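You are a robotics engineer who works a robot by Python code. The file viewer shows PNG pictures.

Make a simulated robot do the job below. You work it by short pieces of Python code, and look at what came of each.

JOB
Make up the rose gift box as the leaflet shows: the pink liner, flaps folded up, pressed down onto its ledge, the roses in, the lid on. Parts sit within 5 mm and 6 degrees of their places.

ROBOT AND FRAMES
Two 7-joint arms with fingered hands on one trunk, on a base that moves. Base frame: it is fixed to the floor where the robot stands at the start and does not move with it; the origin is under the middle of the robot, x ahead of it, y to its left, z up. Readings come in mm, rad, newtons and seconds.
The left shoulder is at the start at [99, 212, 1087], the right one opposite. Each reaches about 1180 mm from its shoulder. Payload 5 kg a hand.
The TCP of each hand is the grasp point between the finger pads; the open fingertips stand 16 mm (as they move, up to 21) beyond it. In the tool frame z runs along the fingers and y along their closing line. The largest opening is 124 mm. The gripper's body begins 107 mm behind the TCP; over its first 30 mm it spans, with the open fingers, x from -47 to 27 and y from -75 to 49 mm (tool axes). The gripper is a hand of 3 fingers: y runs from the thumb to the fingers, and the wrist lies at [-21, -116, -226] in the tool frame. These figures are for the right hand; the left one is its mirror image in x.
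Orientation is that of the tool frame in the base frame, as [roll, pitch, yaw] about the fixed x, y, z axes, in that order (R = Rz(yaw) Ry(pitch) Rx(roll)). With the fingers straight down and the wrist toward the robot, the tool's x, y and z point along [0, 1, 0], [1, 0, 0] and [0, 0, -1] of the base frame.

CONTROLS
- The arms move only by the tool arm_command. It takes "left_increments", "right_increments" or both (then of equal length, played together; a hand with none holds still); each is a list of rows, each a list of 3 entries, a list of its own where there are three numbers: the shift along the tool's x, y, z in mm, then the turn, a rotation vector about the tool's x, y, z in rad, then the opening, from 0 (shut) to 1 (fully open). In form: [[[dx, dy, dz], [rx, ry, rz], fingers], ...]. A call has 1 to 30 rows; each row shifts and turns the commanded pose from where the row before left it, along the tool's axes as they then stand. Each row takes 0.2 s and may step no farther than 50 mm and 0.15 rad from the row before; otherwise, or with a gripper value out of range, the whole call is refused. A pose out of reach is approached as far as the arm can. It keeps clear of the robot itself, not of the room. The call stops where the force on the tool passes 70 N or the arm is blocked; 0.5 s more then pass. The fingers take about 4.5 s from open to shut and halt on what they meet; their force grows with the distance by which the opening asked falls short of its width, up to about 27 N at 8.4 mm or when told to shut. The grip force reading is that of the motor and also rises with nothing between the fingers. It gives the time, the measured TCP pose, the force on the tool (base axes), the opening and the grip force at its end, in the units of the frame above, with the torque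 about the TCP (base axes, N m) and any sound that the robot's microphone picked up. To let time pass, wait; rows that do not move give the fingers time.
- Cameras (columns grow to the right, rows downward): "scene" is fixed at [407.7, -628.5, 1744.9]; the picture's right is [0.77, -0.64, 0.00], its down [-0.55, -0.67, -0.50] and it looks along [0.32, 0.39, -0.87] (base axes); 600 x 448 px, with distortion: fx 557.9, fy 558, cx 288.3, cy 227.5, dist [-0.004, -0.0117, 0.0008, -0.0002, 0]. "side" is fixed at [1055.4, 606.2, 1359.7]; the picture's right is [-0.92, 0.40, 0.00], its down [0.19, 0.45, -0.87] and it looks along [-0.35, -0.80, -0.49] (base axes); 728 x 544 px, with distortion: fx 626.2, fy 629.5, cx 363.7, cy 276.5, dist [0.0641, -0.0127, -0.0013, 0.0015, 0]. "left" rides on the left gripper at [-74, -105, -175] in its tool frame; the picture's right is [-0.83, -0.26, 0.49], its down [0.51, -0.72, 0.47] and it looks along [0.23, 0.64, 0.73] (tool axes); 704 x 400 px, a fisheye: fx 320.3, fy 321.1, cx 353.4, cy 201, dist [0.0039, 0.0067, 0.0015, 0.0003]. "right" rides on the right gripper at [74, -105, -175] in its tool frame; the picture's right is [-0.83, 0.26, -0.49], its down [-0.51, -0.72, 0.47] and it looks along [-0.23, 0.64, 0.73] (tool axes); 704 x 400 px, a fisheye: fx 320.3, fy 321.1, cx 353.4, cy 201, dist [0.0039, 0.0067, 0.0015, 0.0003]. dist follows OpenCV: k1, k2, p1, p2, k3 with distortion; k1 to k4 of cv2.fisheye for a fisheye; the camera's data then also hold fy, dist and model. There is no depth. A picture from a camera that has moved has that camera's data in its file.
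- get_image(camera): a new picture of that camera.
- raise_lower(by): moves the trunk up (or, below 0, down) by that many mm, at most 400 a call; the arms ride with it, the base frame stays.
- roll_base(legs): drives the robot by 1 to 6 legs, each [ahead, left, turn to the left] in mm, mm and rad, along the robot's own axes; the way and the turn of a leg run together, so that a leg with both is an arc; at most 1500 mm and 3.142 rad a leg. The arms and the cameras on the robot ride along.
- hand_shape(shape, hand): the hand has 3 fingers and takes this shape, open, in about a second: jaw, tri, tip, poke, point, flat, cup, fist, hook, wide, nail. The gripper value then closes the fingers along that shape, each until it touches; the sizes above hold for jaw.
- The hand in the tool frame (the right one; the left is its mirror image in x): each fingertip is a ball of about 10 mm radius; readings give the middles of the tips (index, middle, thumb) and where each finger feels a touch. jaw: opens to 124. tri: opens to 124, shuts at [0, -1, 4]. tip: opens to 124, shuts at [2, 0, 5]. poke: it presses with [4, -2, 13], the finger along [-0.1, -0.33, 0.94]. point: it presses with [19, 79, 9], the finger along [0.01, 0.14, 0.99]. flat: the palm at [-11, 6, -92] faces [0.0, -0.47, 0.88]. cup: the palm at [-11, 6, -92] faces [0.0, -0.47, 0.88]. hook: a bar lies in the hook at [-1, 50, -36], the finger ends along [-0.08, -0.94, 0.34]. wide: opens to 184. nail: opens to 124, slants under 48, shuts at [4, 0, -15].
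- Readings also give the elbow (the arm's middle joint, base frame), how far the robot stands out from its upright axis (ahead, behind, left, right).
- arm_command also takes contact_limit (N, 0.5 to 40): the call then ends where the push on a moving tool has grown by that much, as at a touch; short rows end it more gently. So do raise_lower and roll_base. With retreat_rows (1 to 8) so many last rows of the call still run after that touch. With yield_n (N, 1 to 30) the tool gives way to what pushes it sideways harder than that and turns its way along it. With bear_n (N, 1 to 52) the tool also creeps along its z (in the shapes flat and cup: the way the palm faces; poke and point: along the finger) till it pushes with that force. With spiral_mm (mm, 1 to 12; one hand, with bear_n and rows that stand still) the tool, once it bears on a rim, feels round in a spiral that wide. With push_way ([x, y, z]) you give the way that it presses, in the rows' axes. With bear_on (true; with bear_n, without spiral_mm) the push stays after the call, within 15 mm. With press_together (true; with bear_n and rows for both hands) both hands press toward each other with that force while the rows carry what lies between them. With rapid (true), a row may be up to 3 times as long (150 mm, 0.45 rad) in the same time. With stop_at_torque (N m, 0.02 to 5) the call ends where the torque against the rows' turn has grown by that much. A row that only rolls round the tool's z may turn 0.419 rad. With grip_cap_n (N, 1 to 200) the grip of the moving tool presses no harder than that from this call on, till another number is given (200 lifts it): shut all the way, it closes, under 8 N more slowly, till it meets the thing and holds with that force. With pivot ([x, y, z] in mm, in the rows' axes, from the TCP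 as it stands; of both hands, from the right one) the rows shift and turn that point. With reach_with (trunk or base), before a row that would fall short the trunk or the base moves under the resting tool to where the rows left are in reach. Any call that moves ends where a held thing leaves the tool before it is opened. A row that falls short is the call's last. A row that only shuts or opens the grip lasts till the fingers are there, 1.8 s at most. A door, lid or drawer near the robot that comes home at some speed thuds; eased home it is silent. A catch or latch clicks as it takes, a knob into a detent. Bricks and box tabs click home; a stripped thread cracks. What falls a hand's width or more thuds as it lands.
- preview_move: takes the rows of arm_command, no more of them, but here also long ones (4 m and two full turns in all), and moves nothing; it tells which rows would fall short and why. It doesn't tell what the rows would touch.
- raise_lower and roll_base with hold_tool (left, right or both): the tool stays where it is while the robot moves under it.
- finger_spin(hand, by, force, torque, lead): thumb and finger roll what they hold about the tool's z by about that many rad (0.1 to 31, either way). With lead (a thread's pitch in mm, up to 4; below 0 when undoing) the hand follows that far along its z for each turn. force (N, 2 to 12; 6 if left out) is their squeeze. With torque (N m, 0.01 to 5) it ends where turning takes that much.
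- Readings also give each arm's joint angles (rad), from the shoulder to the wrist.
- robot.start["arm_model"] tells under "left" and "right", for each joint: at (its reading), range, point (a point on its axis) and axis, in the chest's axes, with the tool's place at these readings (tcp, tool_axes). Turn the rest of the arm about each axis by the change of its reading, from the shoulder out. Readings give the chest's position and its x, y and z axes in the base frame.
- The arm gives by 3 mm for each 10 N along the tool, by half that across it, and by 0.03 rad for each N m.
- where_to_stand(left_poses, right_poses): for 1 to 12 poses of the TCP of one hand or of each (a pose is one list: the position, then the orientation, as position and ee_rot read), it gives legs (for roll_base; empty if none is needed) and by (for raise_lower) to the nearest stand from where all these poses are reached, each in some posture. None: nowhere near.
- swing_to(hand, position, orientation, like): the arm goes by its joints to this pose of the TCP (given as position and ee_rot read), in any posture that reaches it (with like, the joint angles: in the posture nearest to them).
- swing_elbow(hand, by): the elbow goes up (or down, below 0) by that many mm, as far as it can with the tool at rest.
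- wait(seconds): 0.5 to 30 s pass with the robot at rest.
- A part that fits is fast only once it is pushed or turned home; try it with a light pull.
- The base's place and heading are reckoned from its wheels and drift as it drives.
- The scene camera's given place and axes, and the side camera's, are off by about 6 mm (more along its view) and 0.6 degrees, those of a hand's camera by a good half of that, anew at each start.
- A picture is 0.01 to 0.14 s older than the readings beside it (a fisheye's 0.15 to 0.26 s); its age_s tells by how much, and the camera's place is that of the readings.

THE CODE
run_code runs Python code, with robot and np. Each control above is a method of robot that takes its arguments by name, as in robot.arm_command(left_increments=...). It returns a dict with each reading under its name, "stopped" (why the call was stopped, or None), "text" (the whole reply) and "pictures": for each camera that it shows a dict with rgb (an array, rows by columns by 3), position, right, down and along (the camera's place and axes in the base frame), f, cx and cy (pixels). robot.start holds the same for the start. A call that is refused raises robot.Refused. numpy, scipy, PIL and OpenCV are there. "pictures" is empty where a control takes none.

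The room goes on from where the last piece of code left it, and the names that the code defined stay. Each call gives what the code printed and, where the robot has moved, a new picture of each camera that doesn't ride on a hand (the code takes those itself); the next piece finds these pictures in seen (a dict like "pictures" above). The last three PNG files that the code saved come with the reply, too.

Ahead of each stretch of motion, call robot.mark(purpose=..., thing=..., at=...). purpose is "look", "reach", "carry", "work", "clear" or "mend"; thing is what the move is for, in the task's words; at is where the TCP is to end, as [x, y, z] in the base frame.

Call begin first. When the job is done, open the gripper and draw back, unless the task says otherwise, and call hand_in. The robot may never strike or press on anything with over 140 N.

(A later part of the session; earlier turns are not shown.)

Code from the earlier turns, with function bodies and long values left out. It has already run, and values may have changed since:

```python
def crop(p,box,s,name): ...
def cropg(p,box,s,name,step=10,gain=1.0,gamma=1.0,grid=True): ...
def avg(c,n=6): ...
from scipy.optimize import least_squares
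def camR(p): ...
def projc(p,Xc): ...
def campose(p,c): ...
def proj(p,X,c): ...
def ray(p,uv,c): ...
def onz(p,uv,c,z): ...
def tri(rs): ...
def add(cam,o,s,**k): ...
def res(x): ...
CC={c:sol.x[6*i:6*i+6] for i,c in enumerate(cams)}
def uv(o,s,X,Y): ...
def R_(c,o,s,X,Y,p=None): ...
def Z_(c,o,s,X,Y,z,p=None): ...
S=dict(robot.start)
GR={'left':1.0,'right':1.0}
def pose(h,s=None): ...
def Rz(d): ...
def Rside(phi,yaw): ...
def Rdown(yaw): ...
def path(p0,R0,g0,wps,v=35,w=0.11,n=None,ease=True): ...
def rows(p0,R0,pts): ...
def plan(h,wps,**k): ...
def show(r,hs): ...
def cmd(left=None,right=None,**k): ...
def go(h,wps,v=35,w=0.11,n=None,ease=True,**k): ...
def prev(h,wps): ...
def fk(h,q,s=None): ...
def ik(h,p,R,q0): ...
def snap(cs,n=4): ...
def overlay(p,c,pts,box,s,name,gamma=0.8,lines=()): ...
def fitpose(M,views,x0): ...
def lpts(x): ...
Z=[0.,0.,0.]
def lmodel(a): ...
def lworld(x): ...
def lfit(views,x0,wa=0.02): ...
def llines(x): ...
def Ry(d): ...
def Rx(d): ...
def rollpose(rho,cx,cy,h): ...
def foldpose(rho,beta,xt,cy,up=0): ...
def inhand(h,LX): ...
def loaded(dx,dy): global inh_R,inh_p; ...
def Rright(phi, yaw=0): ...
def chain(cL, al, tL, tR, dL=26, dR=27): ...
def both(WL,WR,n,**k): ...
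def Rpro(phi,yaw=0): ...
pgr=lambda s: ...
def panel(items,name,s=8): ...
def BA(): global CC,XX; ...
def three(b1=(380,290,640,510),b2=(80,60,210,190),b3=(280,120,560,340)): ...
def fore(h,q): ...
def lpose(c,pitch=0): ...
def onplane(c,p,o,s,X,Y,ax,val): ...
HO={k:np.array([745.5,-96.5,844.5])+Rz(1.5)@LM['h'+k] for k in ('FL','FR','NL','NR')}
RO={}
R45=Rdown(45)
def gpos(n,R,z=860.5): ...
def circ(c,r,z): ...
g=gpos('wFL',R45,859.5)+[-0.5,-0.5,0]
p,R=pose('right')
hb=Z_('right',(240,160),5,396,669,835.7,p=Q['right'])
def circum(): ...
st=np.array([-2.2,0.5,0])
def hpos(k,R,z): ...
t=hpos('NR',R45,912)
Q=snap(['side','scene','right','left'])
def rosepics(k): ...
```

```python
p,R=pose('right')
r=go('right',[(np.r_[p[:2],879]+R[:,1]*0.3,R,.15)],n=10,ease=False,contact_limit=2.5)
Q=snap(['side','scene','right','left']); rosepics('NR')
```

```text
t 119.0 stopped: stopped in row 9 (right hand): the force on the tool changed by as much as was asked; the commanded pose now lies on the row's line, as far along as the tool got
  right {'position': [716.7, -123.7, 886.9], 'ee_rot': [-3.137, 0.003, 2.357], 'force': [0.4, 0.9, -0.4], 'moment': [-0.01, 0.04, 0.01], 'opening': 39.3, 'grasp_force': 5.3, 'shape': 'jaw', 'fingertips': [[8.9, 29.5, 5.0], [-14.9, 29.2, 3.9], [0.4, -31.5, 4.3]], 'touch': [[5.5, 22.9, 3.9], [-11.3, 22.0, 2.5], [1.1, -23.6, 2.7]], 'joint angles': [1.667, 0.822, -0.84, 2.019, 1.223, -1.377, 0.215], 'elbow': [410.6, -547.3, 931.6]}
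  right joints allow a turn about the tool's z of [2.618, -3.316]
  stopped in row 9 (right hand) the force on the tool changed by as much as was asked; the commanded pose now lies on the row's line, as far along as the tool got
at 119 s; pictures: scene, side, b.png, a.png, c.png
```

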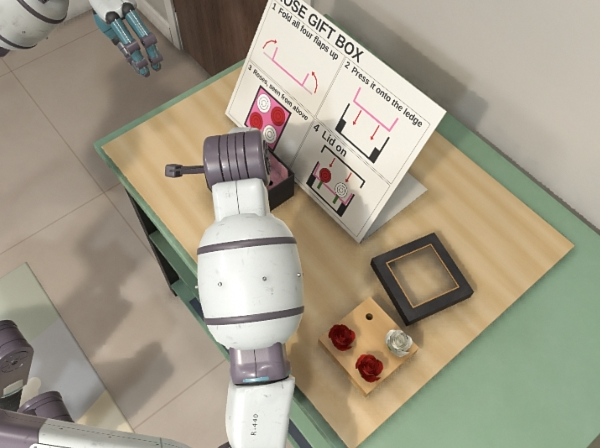

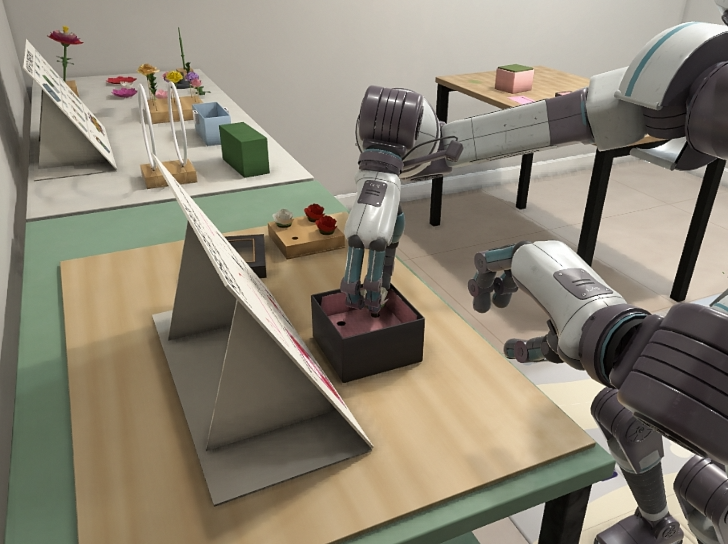

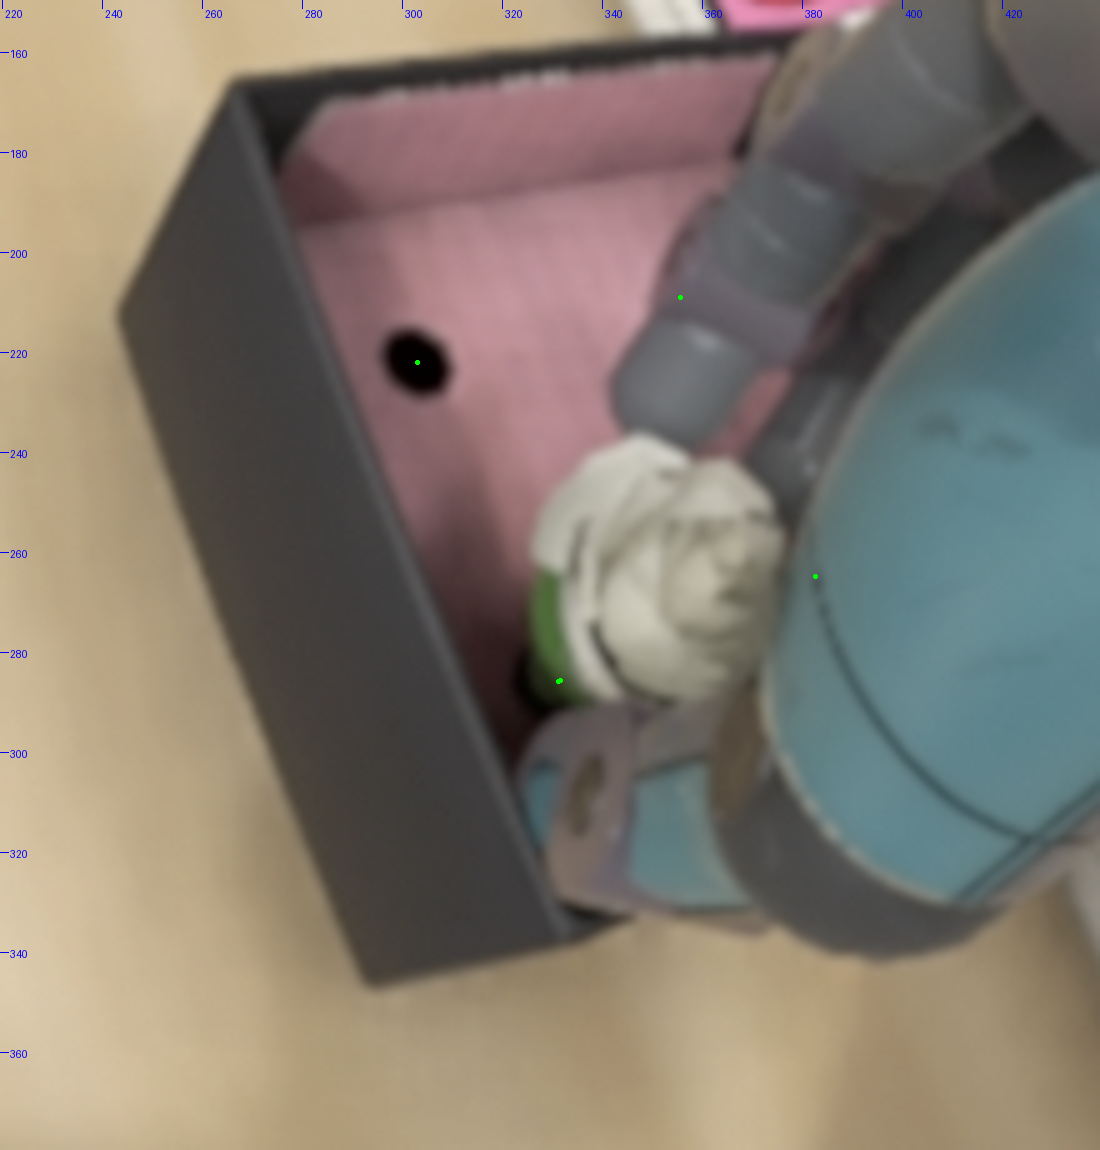

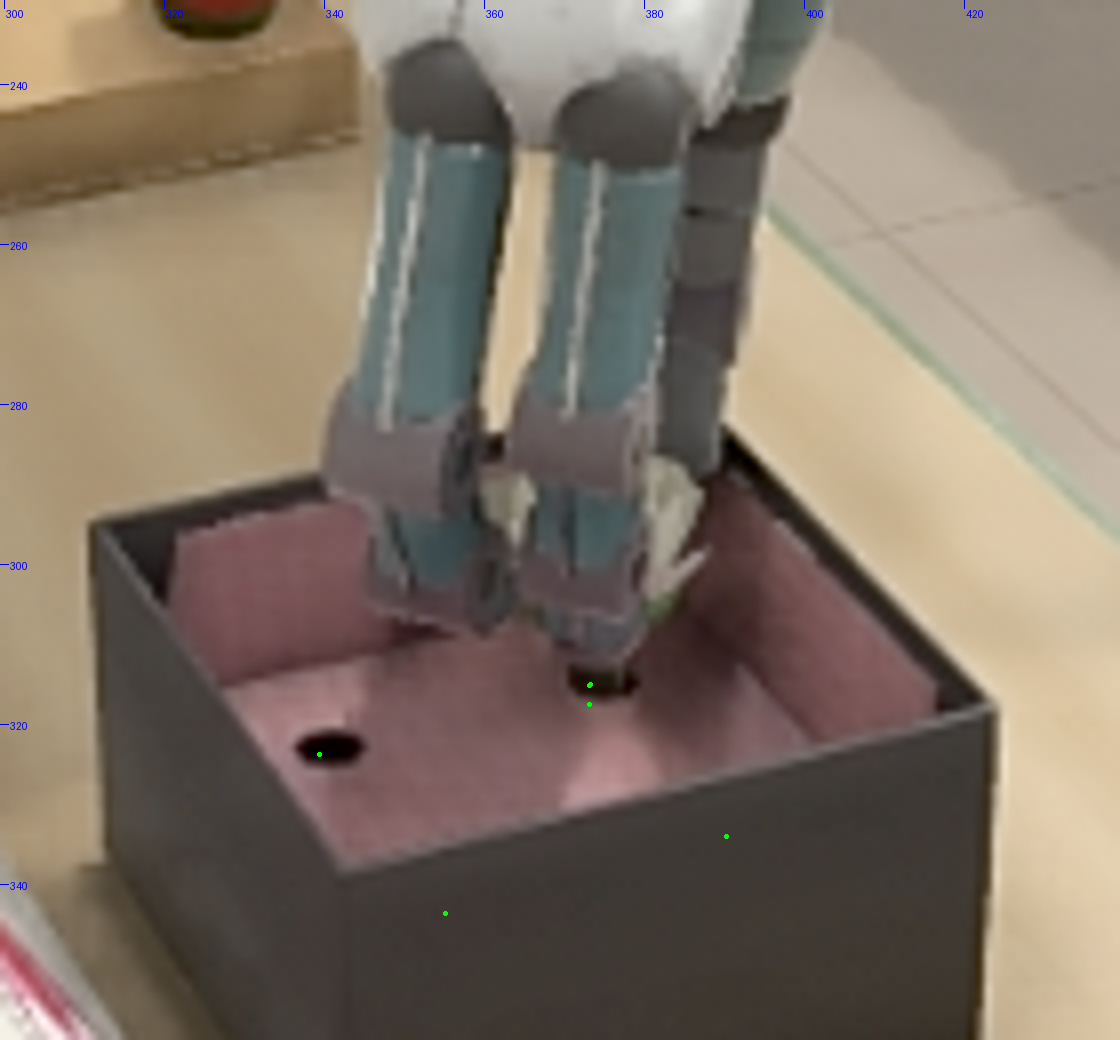

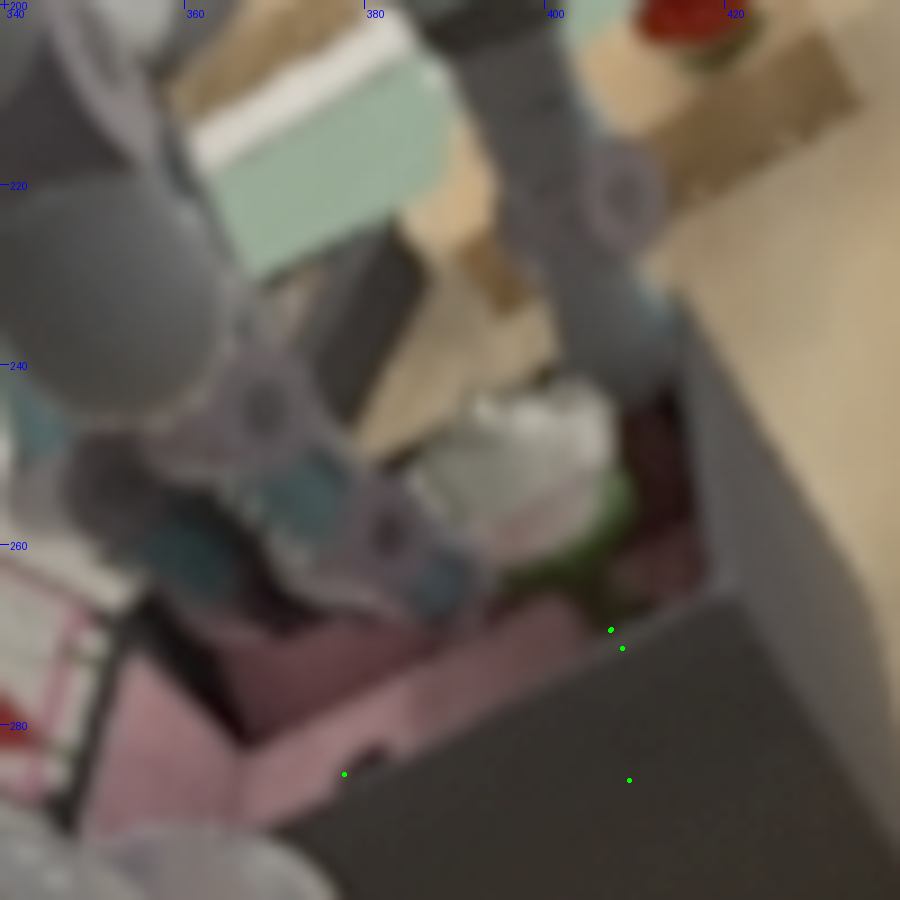

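```python
p,R=pose('right'); R2=Rz(5)@R; c=p+R@st
r=go('right',[(c-R2@st+[0,0,-4],R2,.15)],n=3,ease=False,contact_limit=3)
p,R=pose('right')
robot.mark(purpose='clear',thing='white rose',at=[float(x) for x in p+[0,0,35]])
r=cmd(right=[[[0,1.2,0],Z,0.34],[[0,1.3,0],Z,0.37],[[0,0.5,0],Z,0.38],[[0,0,-2],Z,0.38],[[0,0,-6],Z,0.38],[[0,0,-12],Z,0.39],[[0,0,-14],Z,0.41]])
Q=snap(['side','scene','right','left']); rosepics('NR')
```

```text
t 120.0 stopped: None
  right {'position': [715.5, -123.4, 882.2], 'ee_rot': [-3.135, 0.003, 2.447], 'force': [-1.2, 0.9, 0.4], 'moment': [-0.04, 0.03, -0.02], 'opening': 39.5, 'grasp_force': 4.8, 'shape': 'jaw', 'fingertips': [[8.9, 29.5, 5.0], [-14.9, 29.2, 3.9], [0.4, -31.5, 4.3]], 'touch': [[6.0, 23.3, 3.9], [-10.2, 21.8, 3.0], [-0.7, -26.4, 3.1]], 'joint angles': [1.662, 0.822, -0.836, 1.995, 1.281, -1.363, 0.105], 'elbow': [407.2, -541.9, 930.9]}
  right joints allow a turn about the tool's z of [2.618, -3.142]
t 122.4 stopped: None
  right {'position': [718.0, -121.3, 916.8], 'ee_rot': [-3.136, 0.002, 2.447], 'force': [-0.3, 0.1, 0.9], 'moment': [0.0, -0.02, -0.02], 'opening': 49.1, 'grasp_force': 0.0, 'shape': 'jaw', 'fingertips': [[9.3, 35.5, 5.4], [-16.0, 35.1, 4.9], [0.1, -36.8, 4.4]], 'joint angles': [1.71, 0.805, -0.817, 1.984, 1.312, -1.412, 0.119], 'elbow': [420.3, -540.2, 945.1]}
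  right joints allow a turn about the tool's z of [3.142, -3.142]
at 122 s; pictures: scene, side, b.png, a.png, c.png
```

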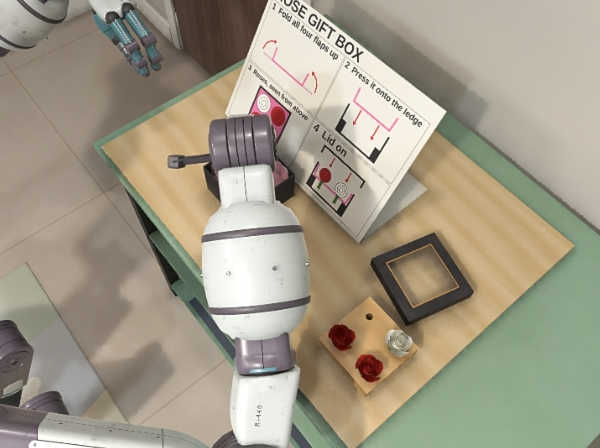

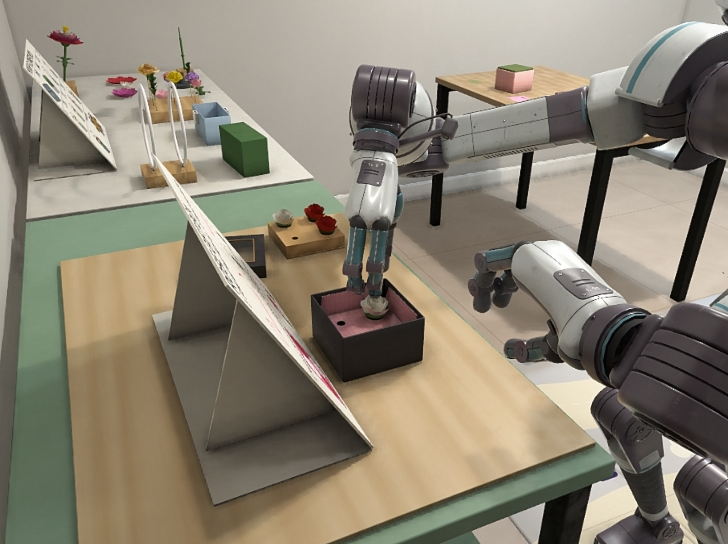

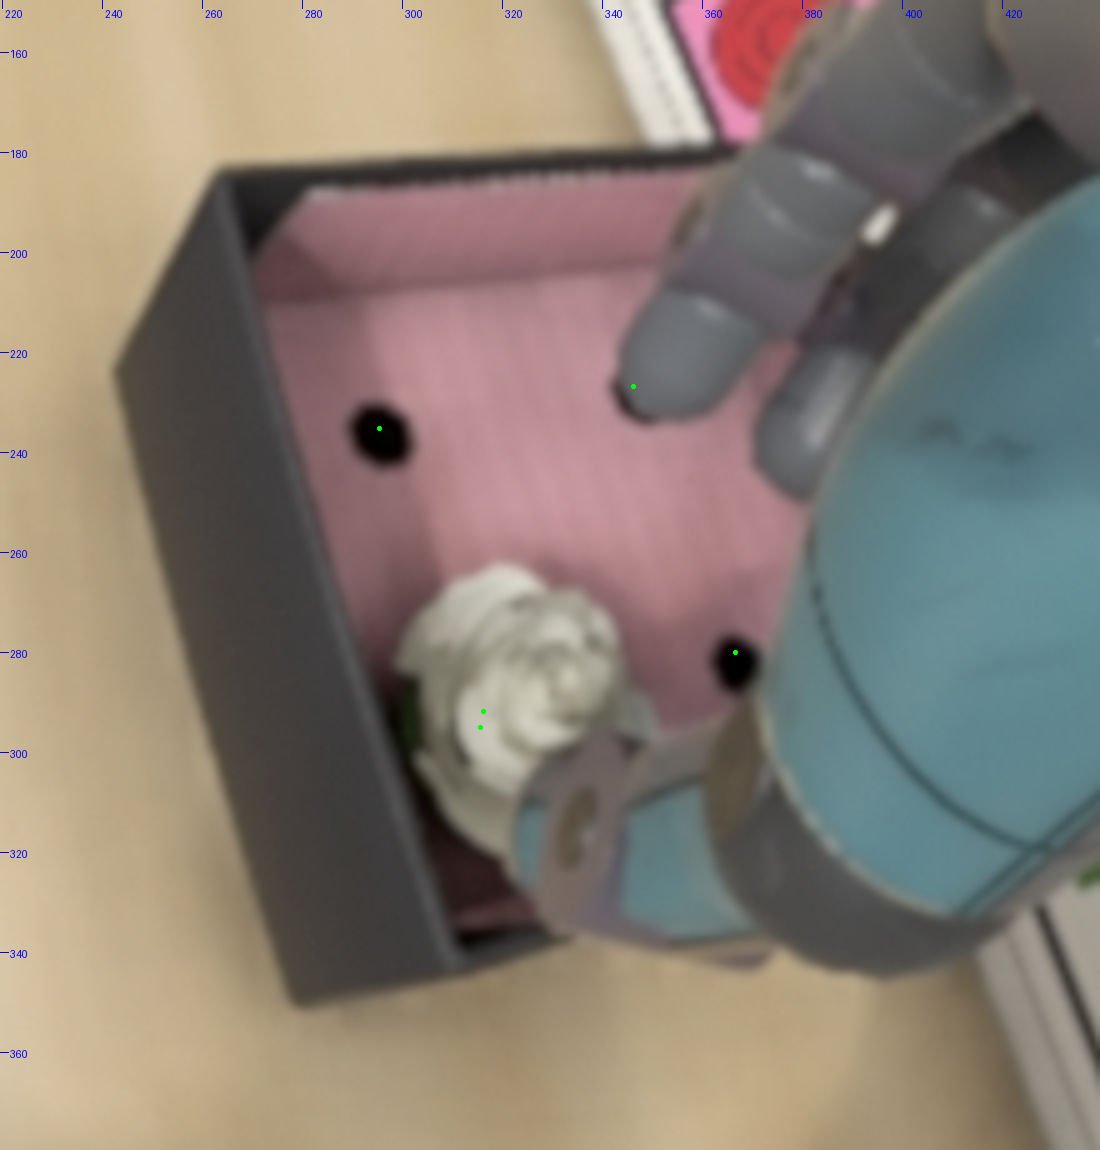

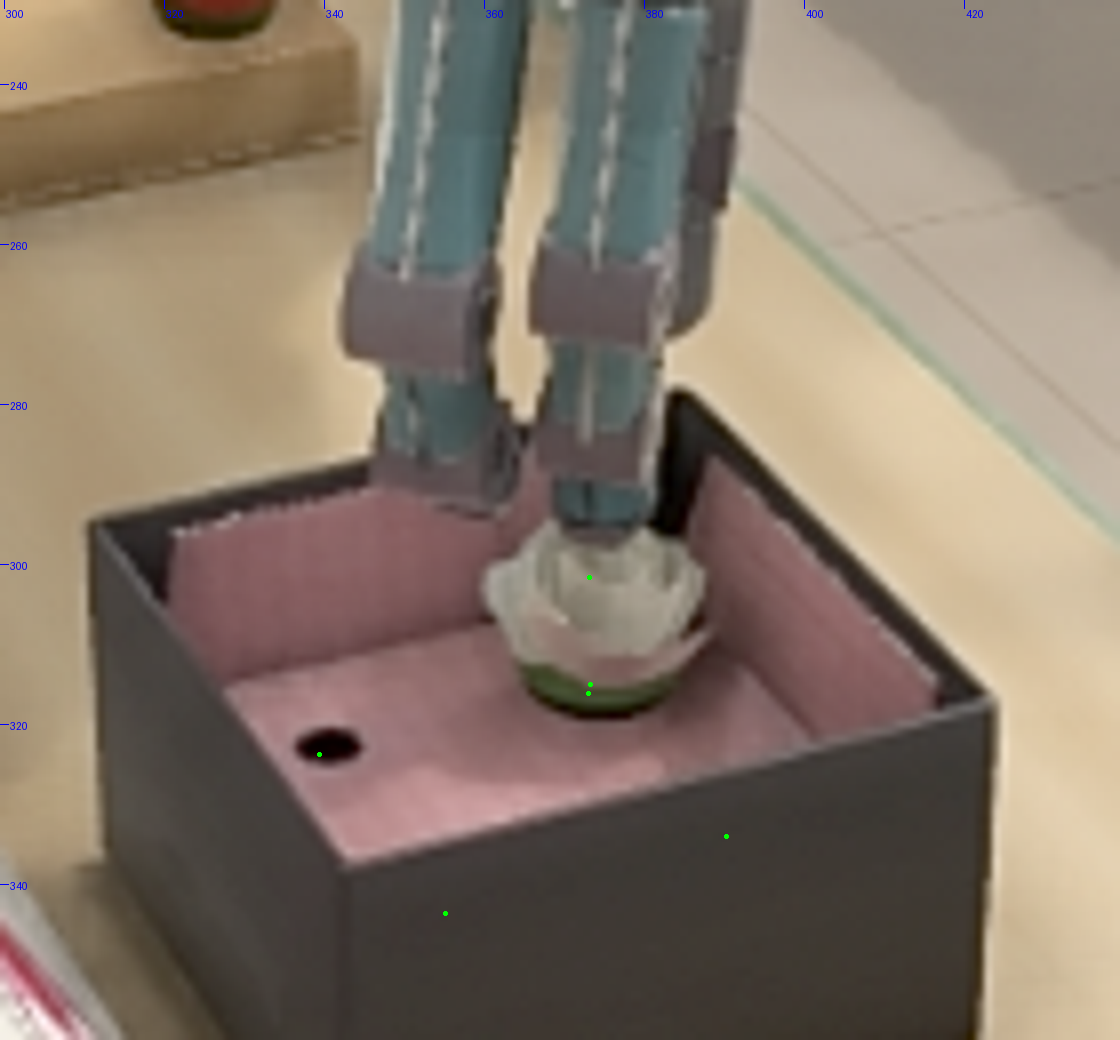

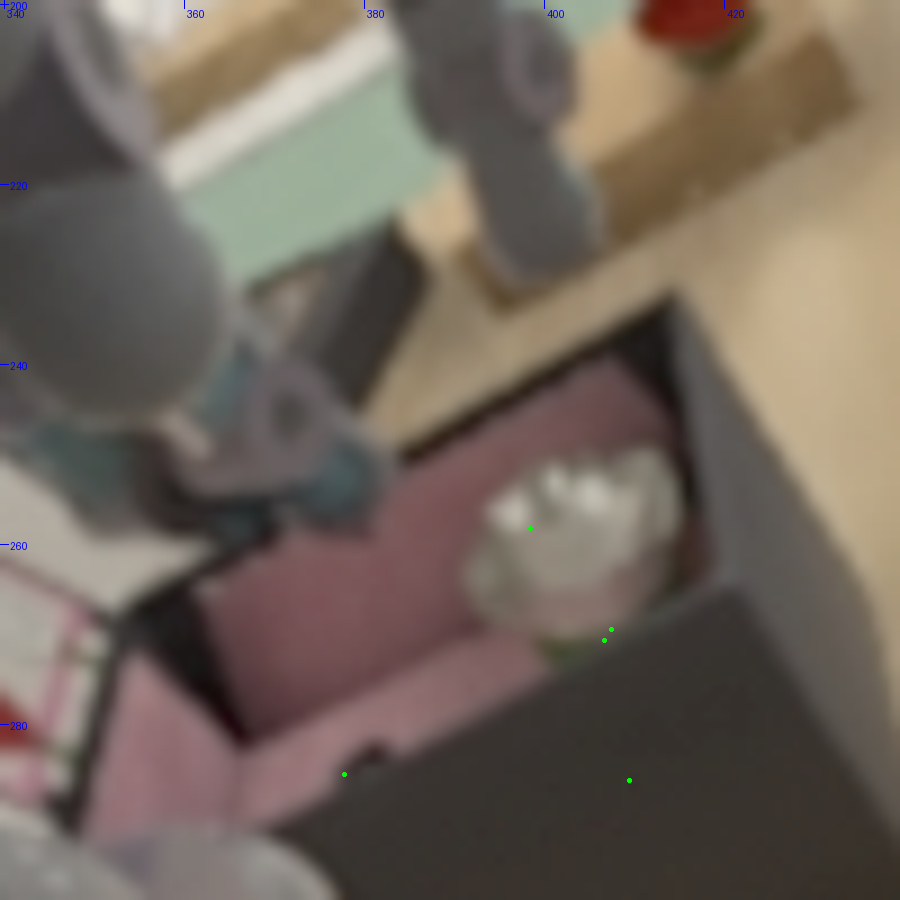

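```python
off=np.array([-2.5,0.5,0.])
for n in RO: RO[n]=RO[n]+[0,-0.5,0]
def fetch(n,head,thing,zg=863.5):
    p,R=pose('right'); R1=Rdown(head); g=gpos(n,R1,zg)
    h0=np.degrees(np.arctan2(R[1,1],R[0,1])); h0=h0+360 if h0<-90 else h0
    robot.mark(purpose='reach',thing=thing,at=[float(x) for x in g])
    W=[(np.r_[p[:2]*0.5+g[:2]*0.5,930],Rdown((h0+head)/2),.42),(g+[0,0,36],R1,.42)]
    return go('right',W,v=28,w=0.115),g,R1
r,g,R1=fetch('wFR',120,'white rose')
Q=snap(['side','scene','right'])
def blockpics():
    overlay(Q['right'],CC['right'],[np.r_[c[:2],z] for c in RO.values() for z in (836,854.5,868)],(180,120,480,400),4,'b.png',lines=[circ(c,15.3,837) for c in RO.values()])
    overlay(Q['scene'],CC['scene'],list(HO.values()),(195,125,305,235),9,'c.png',gamma=0.7)
    cropg(Q['side'],(295,270,440,395),8,'a.png',gamma=0.6)
blockpics(); print(g)
```

```text
t 126.5 stopped: None
  right {'position': [735.7, -515.2, 897.6], 'ee_rot': [3.14, 0.002, -2.619], 'force': [-1.0, 0.0, 0.3], 'moment': [0.09, -0.04, 0.01], 'opening': 49.9, 'grasp_force': 0.0, 'shape': 'jaw', 'fingertips': [[9.3, 35.5, 5.4], [-16.2, 36.0, 5.2], [0.1, -36.8, 4.4]], 'joint angles': [2.033, 1.023, -1.192, 1.127, 2.023, -1.977, -1.834], 'elbow': [377.0, -602.8, 1054.8]}
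  right joints allow a turn about the tool's z of [4.887, -1.047]
[ 737.07 -515.83  863.5 ]
at 127 s; pictures: scene, side, b.png, c.png, a.png
```

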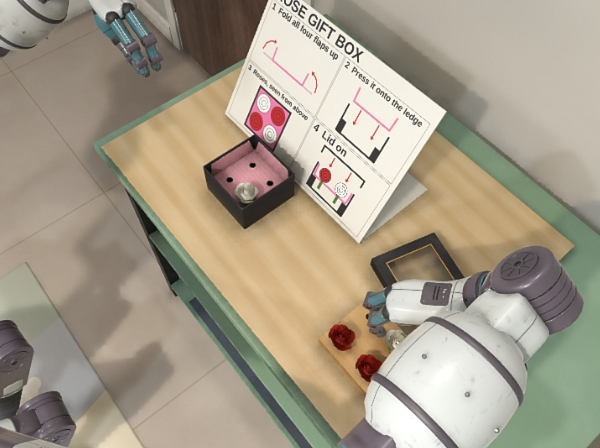

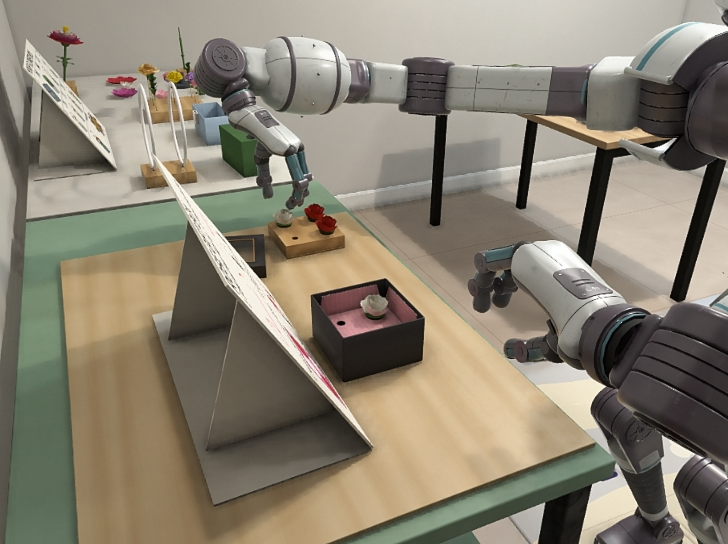

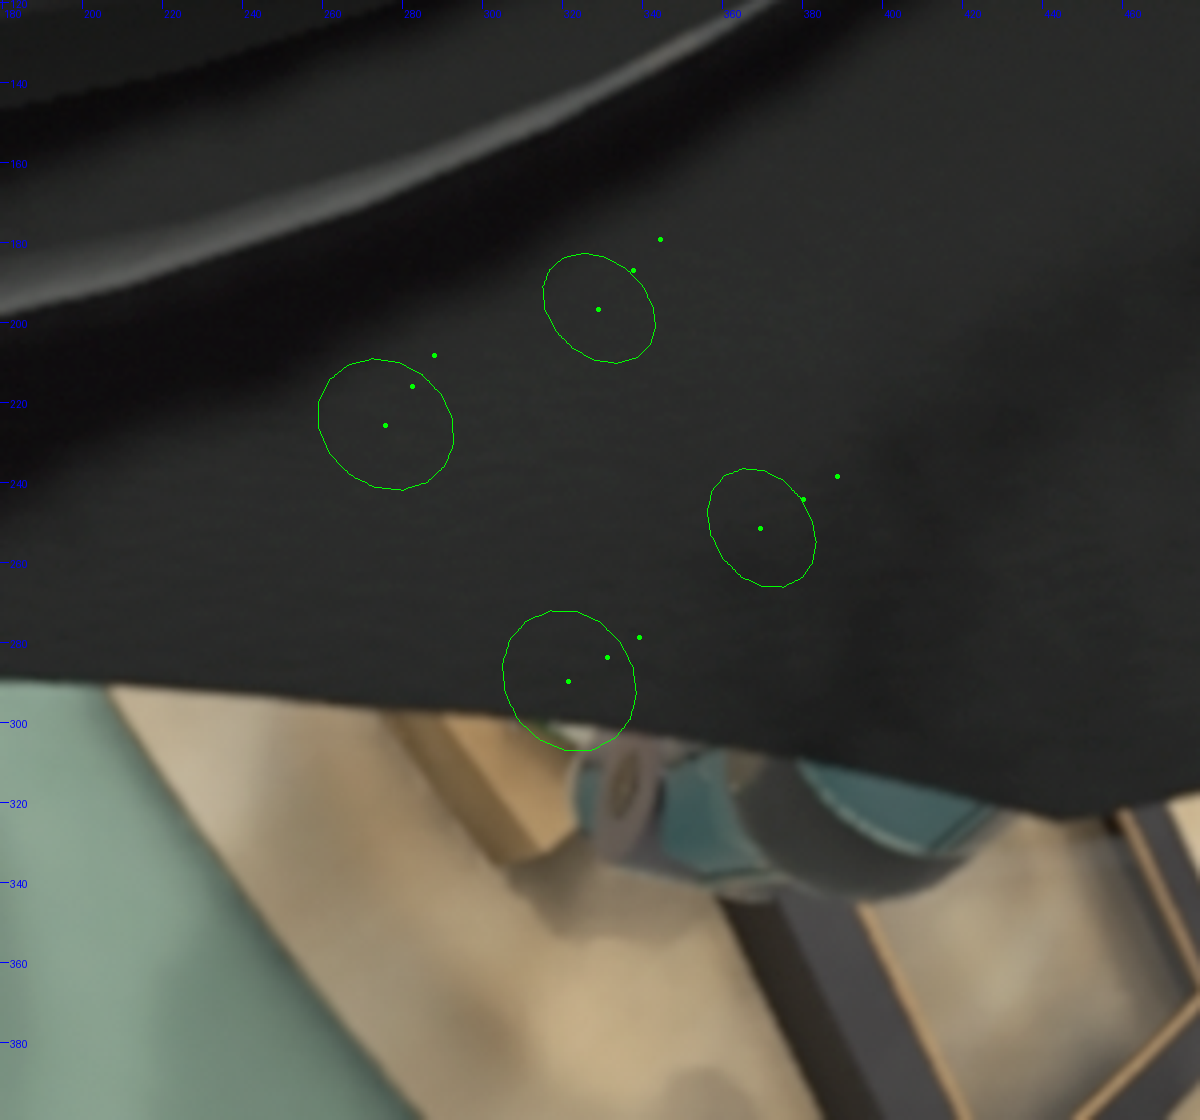

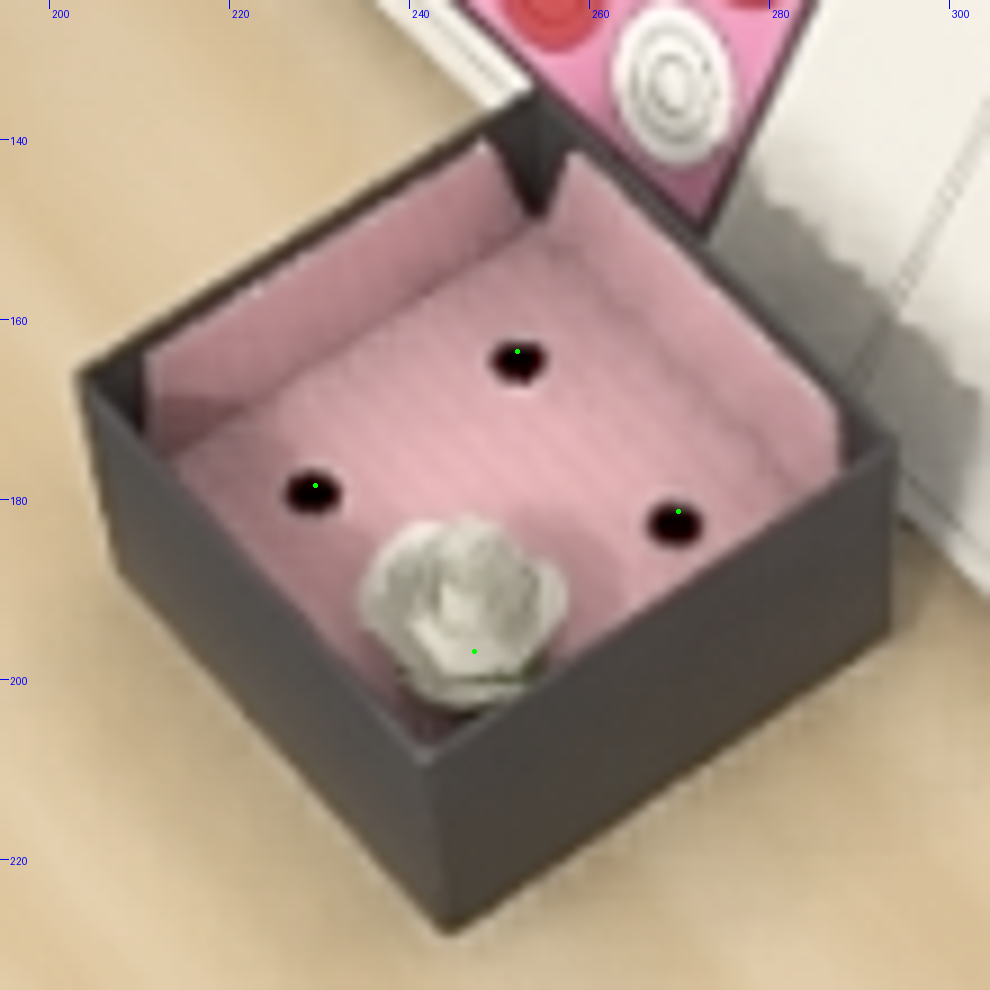

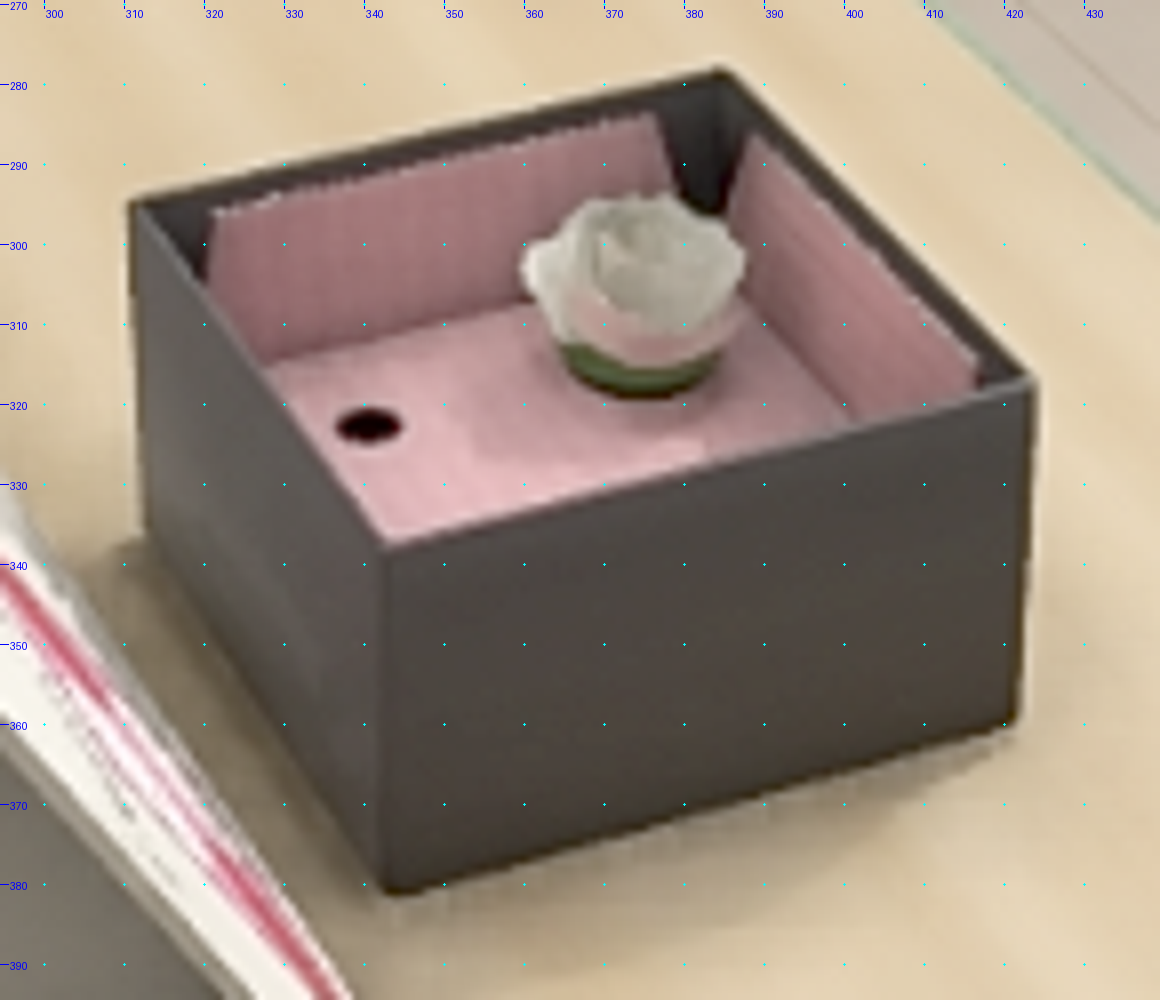

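```python
def camclear(h,q):
    p,R,J=fk(h,q); c=p+R@np.array([74 if h=='right' else -74,-105,-175]); a=J[4]-J[5]; a/=np.linalg.norm(a); s=(c-J[5])@a
    return round(float(s)),round(float(np.linalg.norm(c-J[5]-a*s)))
q0=np.array(S['right_joint angles']); print('now',camclear('right',q0))
p,R=pose('right')
for k,h in [('FL',230),('FR',140),('NL',-40)]:
    q=q0.copy(); print(k)
    for i,(a,b,_) in enumerate(path(p,R,0,[(HO[k]+[0,0,90],Rdown(h),0),(HO[k]+[0,0,40],Rdown(h),0)],n=12,ease=False)):
        q,e=ik('right',a,b,q); print('  ',a,q,round(e,1),camclear('right',q))
for k,q_ in [('FL',(518,362)),('NL',(313,493)),('FR',(675,525))]:
    HO[k]=Z_('scene',(195,125),9,*q_,844.5,p=Q['scene']); print(k,HO[k])
print(Z_('side',(295,270),8,369,426,844.5,p=Q['side']))
print('left arm')
q=np.array(S['left_joint angles'])
W=[([739,-400,950],Rdown(-90),.4),([739,-514,864],Rdown(-90),.4),(HO['FL']+[0,0,90],Rdown(-140),0),(HO['FL']+[0,0,40],Rdown(-140),0)]
for i,(a,b,_) in enumerate(path(*pose('left'),0,W,n=20,ease=False)):
    q,e=ik('left',a,b,q); print('  ',a,q,round(e,1),camclear('left',q),fk('left',q)[2][3])
cropg(Q['side'],(180,20,360,230),5,'a.png',gamma=0.7)
```

```text
now (98, 47)
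FL
   [ 741.87 -440.69  906.71] [ 2.04  0.95 -1.2   1.22  2.03 -2.   -1.83] 0.0 (98, 46)
   [ 747.52 -372.5   914.18] [ 2.1   0.87 -1.29  1.27  2.07 -2.01 -1.87] 0.0 (96, 50)
   [ 752.63 -310.78  920.17] [ 2.18  0.79 -1.4   1.29  2.11 -2.01 -1.94] 0.0 (93, 56)
   [ 757.19 -255.68  924.85] [ 2.25  0.7  -1.52  1.28  2.15 -2.01 -2.04] 0.0 (88, 64)
   [ 761.2  -207.35  928.39] [ 2.32  0.6  -1.64  1.27  2.19 -2.01 -2.17] 0.0 (80, 73)
   [ 764.63 -165.94  930.93] [ 2.39  0.51 -1.75  1.25  2.21 -2.01 -2.31] 0.0 (70, 82)
   [ 767.47 -131.59  932.65] [ 2.44  0.42 -1.84  1.23  2.23 -2.01 -2.46] 0.0 (59, 91)
   [ 769.72 -104.45  933.7 ] [ 2.49  0.34 -1.92  1.23  2.22 -2.01 -2.62] 0.0 (46, 98)
   [771.36 -84.68 934.25] [ 2.52  0.29 -1.97  1.23  2.19 -2.01 -2.78] 0.0 (32, 104)
   [772.37 -72.41 934.46] [ 2.54  0.25 -1.99  1.25  2.13 -2.01 -2.92] 0.0 (19, 107)
   [772.75 -67.81 934.5 ] [ 2.53  0.27 -1.95  1.33  2.02 -2.01 -3.  ] 10.9 (12, 108)
   [772.76 -67.78 884.5 ] [ 2.44  0.28 -1.9   1.33  1.93 -2.01 -3.  ] 6.3 (12, 108)
FR
   [ 742.26 -448.54  907.05] [ 2.03  0.98 -1.19  1.23  2.05 -1.93 -1.73] 0.0 (101, 39)
   [ 748.27 -387.45  914.73] [ 2.04  0.93 -1.19  1.29  2.07 -1.9  -1.65] 0.0 (103, 33)
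   [ 753.71 -332.15  920.82] [ 2.05  0.87 -1.19  1.33  2.08 -1.87 -1.59] 0.0 (104, 29)
   [ 758.57 -282.85  925.51] [ 2.06  0.81 -1.2   1.34  2.08 -1.86 -1.55] 0.0 (105, 27)
   [ 762.81 -239.77  928.99] [ 2.07  0.75 -1.2   1.35  2.08 -1.84 -1.52] 0.0 (105, 26)
   [ 766.41 -203.14  931.43] [ 2.08  0.69 -1.21  1.34  2.08 -1.84 -1.51] 0.0 (105, 25)
   [ 769.36 -173.16  933.01] [ 2.08  0.65 -1.22  1.33  2.08 -1.84 -1.5 ] 0.0 (105, 25)
   [ 771.63 -150.07  933.93] [ 2.09  0.6  -1.22  1.31  2.07 -1.84 -1.51] 0.0 (105, 25)
   [ 773.21 -134.06  934.36] [ 2.09  0.57 -1.23  1.3   2.07 -1.85 -1.52] 0.0 (105, 25)
   [ 774.06 -125.38  934.49] [ 2.1   0.55 -1.23  1.28  2.07 -1.86 -1.54] 0.0 (105, 26)
   [ 774.22 -123.76  929.  ] [ 2.09  0.55 -1.23  1.28  2.07 -1.87 -1.56] 0.0 (105, 27)
   [ 774.22 -123.76  884.5 ] [ 2.05  0.55 -1.25  1.29  2.03 -1.83 -1.6 ] 0.0 (103, 32)
NL
   [ 732.59 -441.89  906.51] [ 2.    1.07 -1.17  1.34  2.08 -1.75 -1.48] 0.0 (104, 32)
   [ 729.74 -374.84  913.86] [ 1.99  1.1  -1.17  1.53  2.06 -1.53 -1.16] 0.0 (94, 54)
   [ 727.17 -314.17  919.79] [ 2.    1.12 -1.18  1.69  1.97 -1.33 -0.81] 0.0 (71, 82)
   [ 724.87 -259.96  924.46] [ 2.01  1.11 -1.2   1.83  1.8  -1.19 -0.43] 0.0 (38, 101)
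   [ 722.85 -212.31  928.02] [ 2.04  1.08 -1.23  1.94  1.58 -1.14 -0.01] 0.0 (1, 108)
   [ 721.11 -171.33  930.62] [ 2.06  1.02 -1.24  2.03  1.35 -1.19  0.41] 0.0 (-34, 103)
   [ 719.66 -137.1   932.41] [ 2.08  0.94 -1.26  2.09  1.16 -1.32  0.78] 0.0 (-62, 89)
   [ 718.49 -109.73  933.54] [ 2.1   0.84 -1.29  2.11  1.04 -1.49  1.1 ] 0.0 (-78, 75)
   [717.63 -89.31 934.17] [ 2.12  0.75 -1.31  2.1   0.98 -1.68  1.37] 0.0 (-84, 69)
   [717.06 -75.94 934.44] [ 2.13  0.66 -1.33  2.07  0.96 -1.86  1.61] 0.0 (-79, 74)
   [716.8  -69.71 934.5 ] [ 2.15  0.58 -1.35  2.02  0.98 -2.01  1.84] 0.0 (-69, 84)
   [716.78 -69.24 884.5 ] [ 2.1   0.57 -1.41  2.01  0.94 -2.01  1.96] 0.0 (-68, 85)
FL [771.08 -70.11 844.5 ]
NL [715.28 -70.45 844.5 ]
FR [ 771.42 -126.1   844.5 ]
[ 771.53 -125.76  844.5 ]
left arm
   [699.91  80.15 987.6 ] [ 1.47  0.68 -0.46  1.8   1.99 -1.28 -0.75] 0.0 (64, 87) [405.86 499.07 858.51]
   [708.18  14.95 986.39] [ 1.56  0.59 -0.57  1.79  1.86 -1.26 -0.65] 0.0 (58, 92) [444.1  462.71 870.64]
   [715.63 -48.11 984.32] [ 1.65  0.5  -0.67  1.76  1.75 -1.26 -0.57] 0.0 (52, 95) [479.43 421.24 886.37]
   [ 722.19 -109.15  981.37] [ 1.72  0.4  -0.76  1.71  1.66 -1.26 -0.5 ] 0.0 (48, 97) [510.11 375.48 905.22]
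   [ 727.78 -168.29  977.48] [ 1.79  0.3  -0.84  1.63  1.58 -1.28 -0.44] 0.0 (44, 99) [534.95 326.16 926.59]
   [ 732.33 -225.65  972.64] [ 1.86  0.19 -0.91  1.53  1.52 -1.29 -0.41] 0.0 (42, 100) [553.15 273.78 949.86]
   [ 735.76 -281.35  966.79] [ 1.92  0.08 -0.98  1.41  1.47 -1.31 -0.39] 0.0 (42, 100) [564.02 218.48 974.48]
   [ 738.   -335.5   959.91] [ 1.97 -0.04 -1.03  1.27  1.44 -1.32 -0.38] 0.0 (43, 100) [ 566.74  160.02 1000.07]
   [ 738.97 -388.24  951.96] [ 2.03 -0.18 -1.07  1.1   1.42 -1.34 -0.4 ] 0.0 (45, 99) [ 559.89   97.52 1026.7 ]
   [ 739.   -446.39  925.73] [ 2.04 -0.31 -1.1   0.91  1.4  -1.29 -0.46] 0.0 (46, 98) [ 541.53   36.78 1035.1 ]
   [ 739.   -501.23  877.22] [ 2.19 -0.4  -1.5   0.69  1.83 -1.04 -0.56] 1.8 (36, 102) [ 524.49   -8.   1086.42]
   [ 739.24 -510.7   864.52] [ 2.2  -0.4  -1.57  0.7   1.92 -1.   -0.62] 10.7 (36, 102) [ 524.46   -8.09 1087.99]
   [ 741.84 -474.76  870.23] [ 2.19 -0.38 -1.53  0.66  1.97 -1.11 -0.79] 0.0 (53, 94) [ 528.49   -0.08 1086.81]
   [ 746.57 -409.19  880.65] [ 2.19 -0.23 -1.5   0.84  1.99 -1.17 -0.86] 0.0 (61, 89) [ 555.19   66.15 1087.3 ]
   [ 752.56 -326.37  893.8 ] [ 2.19 -0.07 -1.47  1.    2.03 -1.25 -0.96] 0.0 (71, 82) [ 572.62  141.13 1087.7 ]
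   [ 758.89 -238.71  907.72] [ 2.19  0.07 -1.44  1.11  2.07 -1.35 -1.08] 0.0 (82, 71) [ 577.86  211.06 1088.22]
   [ 764.68 -158.62  920.44] [ 2.19  0.19 -1.42  1.17  2.11 -1.47 -1.21] 0.0 (92, 58) [ 574.8   266.03 1089.53]
   [769.03 -98.49 929.99] [ 2.19  0.26 -1.4   1.18  2.14 -1.58 -1.33] 0.0 (98, 46) [ 569.86  299.11 1091.61]
   [771.03 -70.72 934.4 ] [ 2.2   0.27 -1.4   1.16  2.15 -1.68 -1.45] 0.0 (102, 38) [ 568.7   305.09 1093.55]
   [771.08 -70.11 884.5 ] [ 2.15  0.27 -1.42  1.17  2.12 -1.64 -1.5 ] 0.0 (100, 42) [ 568.06  306.25 1068.37]
at 127 s; pictures: a.png
```

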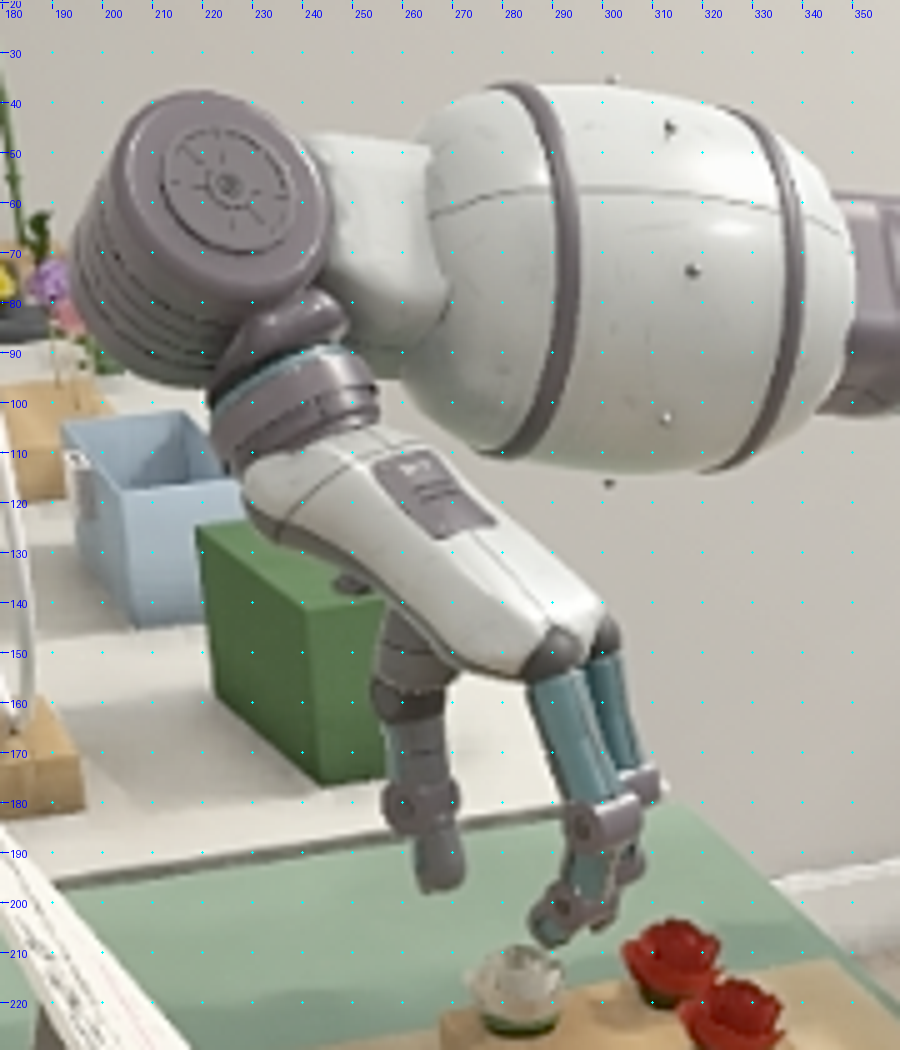

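```python
print(pose('right'), GR, g, off, st)
print(HO,RO)
```

```text
(array([ 735.7, -515.2,  897.6]), array([[-0.87, -0.5 ,  0.  ],
       [-0.5 ,  0.87,  0.  ],
       [-0.  ,  0.  , -1.  ]])) {'left': 0.28, 'right': 0.42} [ 737.07 -515.83  863.5 ] [-2.5  0.5  0. ] [-2.2  0.5  0. ]
{'FL': array([771.08, -70.11, 844.5 ]), 'FR': array([ 771.42, -126.1 ,  844.5 ]), 'NL': array([715.28, -70.45, 844.5 ]), 'NR': array([ 718.24, -125.22,  844.5 ])} {'wFL': array([ 738.07, -447.79,  855.47]), 'wFR': array([ 738.99, -514.14,  854.94]), 'rNL': array([ 672.17, -448.16,  853.91]), 'rNR': array([ 672.79, -514.72,  853.81])}
at 127 s; pictures: none, as the robot has not moved
```

```python
Q=snap(['side','scene','right','left'])
p,R=pose('right')
tips=[p+R@np.array(t) for t in S['right_fingertips']]
print(np.round(tips,1))
pts=[np.r_[RO['wFR'][:2],z] for z in (836,868)]+tips
print(proj(Q['scene'],np.array(pts),CC['scene']),proj(Q['side'],np.array(pts),CC['side']))
overlay(Q['side'],CC['side'],pts,(300,120,540,380),4,'a.png',gamma=0.7)
overlay(Q['scene'],CC['scene'],pts,(180,100,480,340),3.5,'b.png',gamma=0.7)
```

```text
[[ 709.9 -489.1  892.2]
 [ 731.8 -475.9  892.5]
 [ 754.  -547.1  893.1]]
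[[396.81 345.76]
 [400.21 339.48]
 [378.62 333.62]
 [382.91 319.22]
 [424.72 344.32]] [[283.36 225.07]
 [282.32 210.22]
 [299.72 200.91]
 [291.1  204.95]
 [269.29 193.66]]
at 127 s; pictures: a.png, b.png
```

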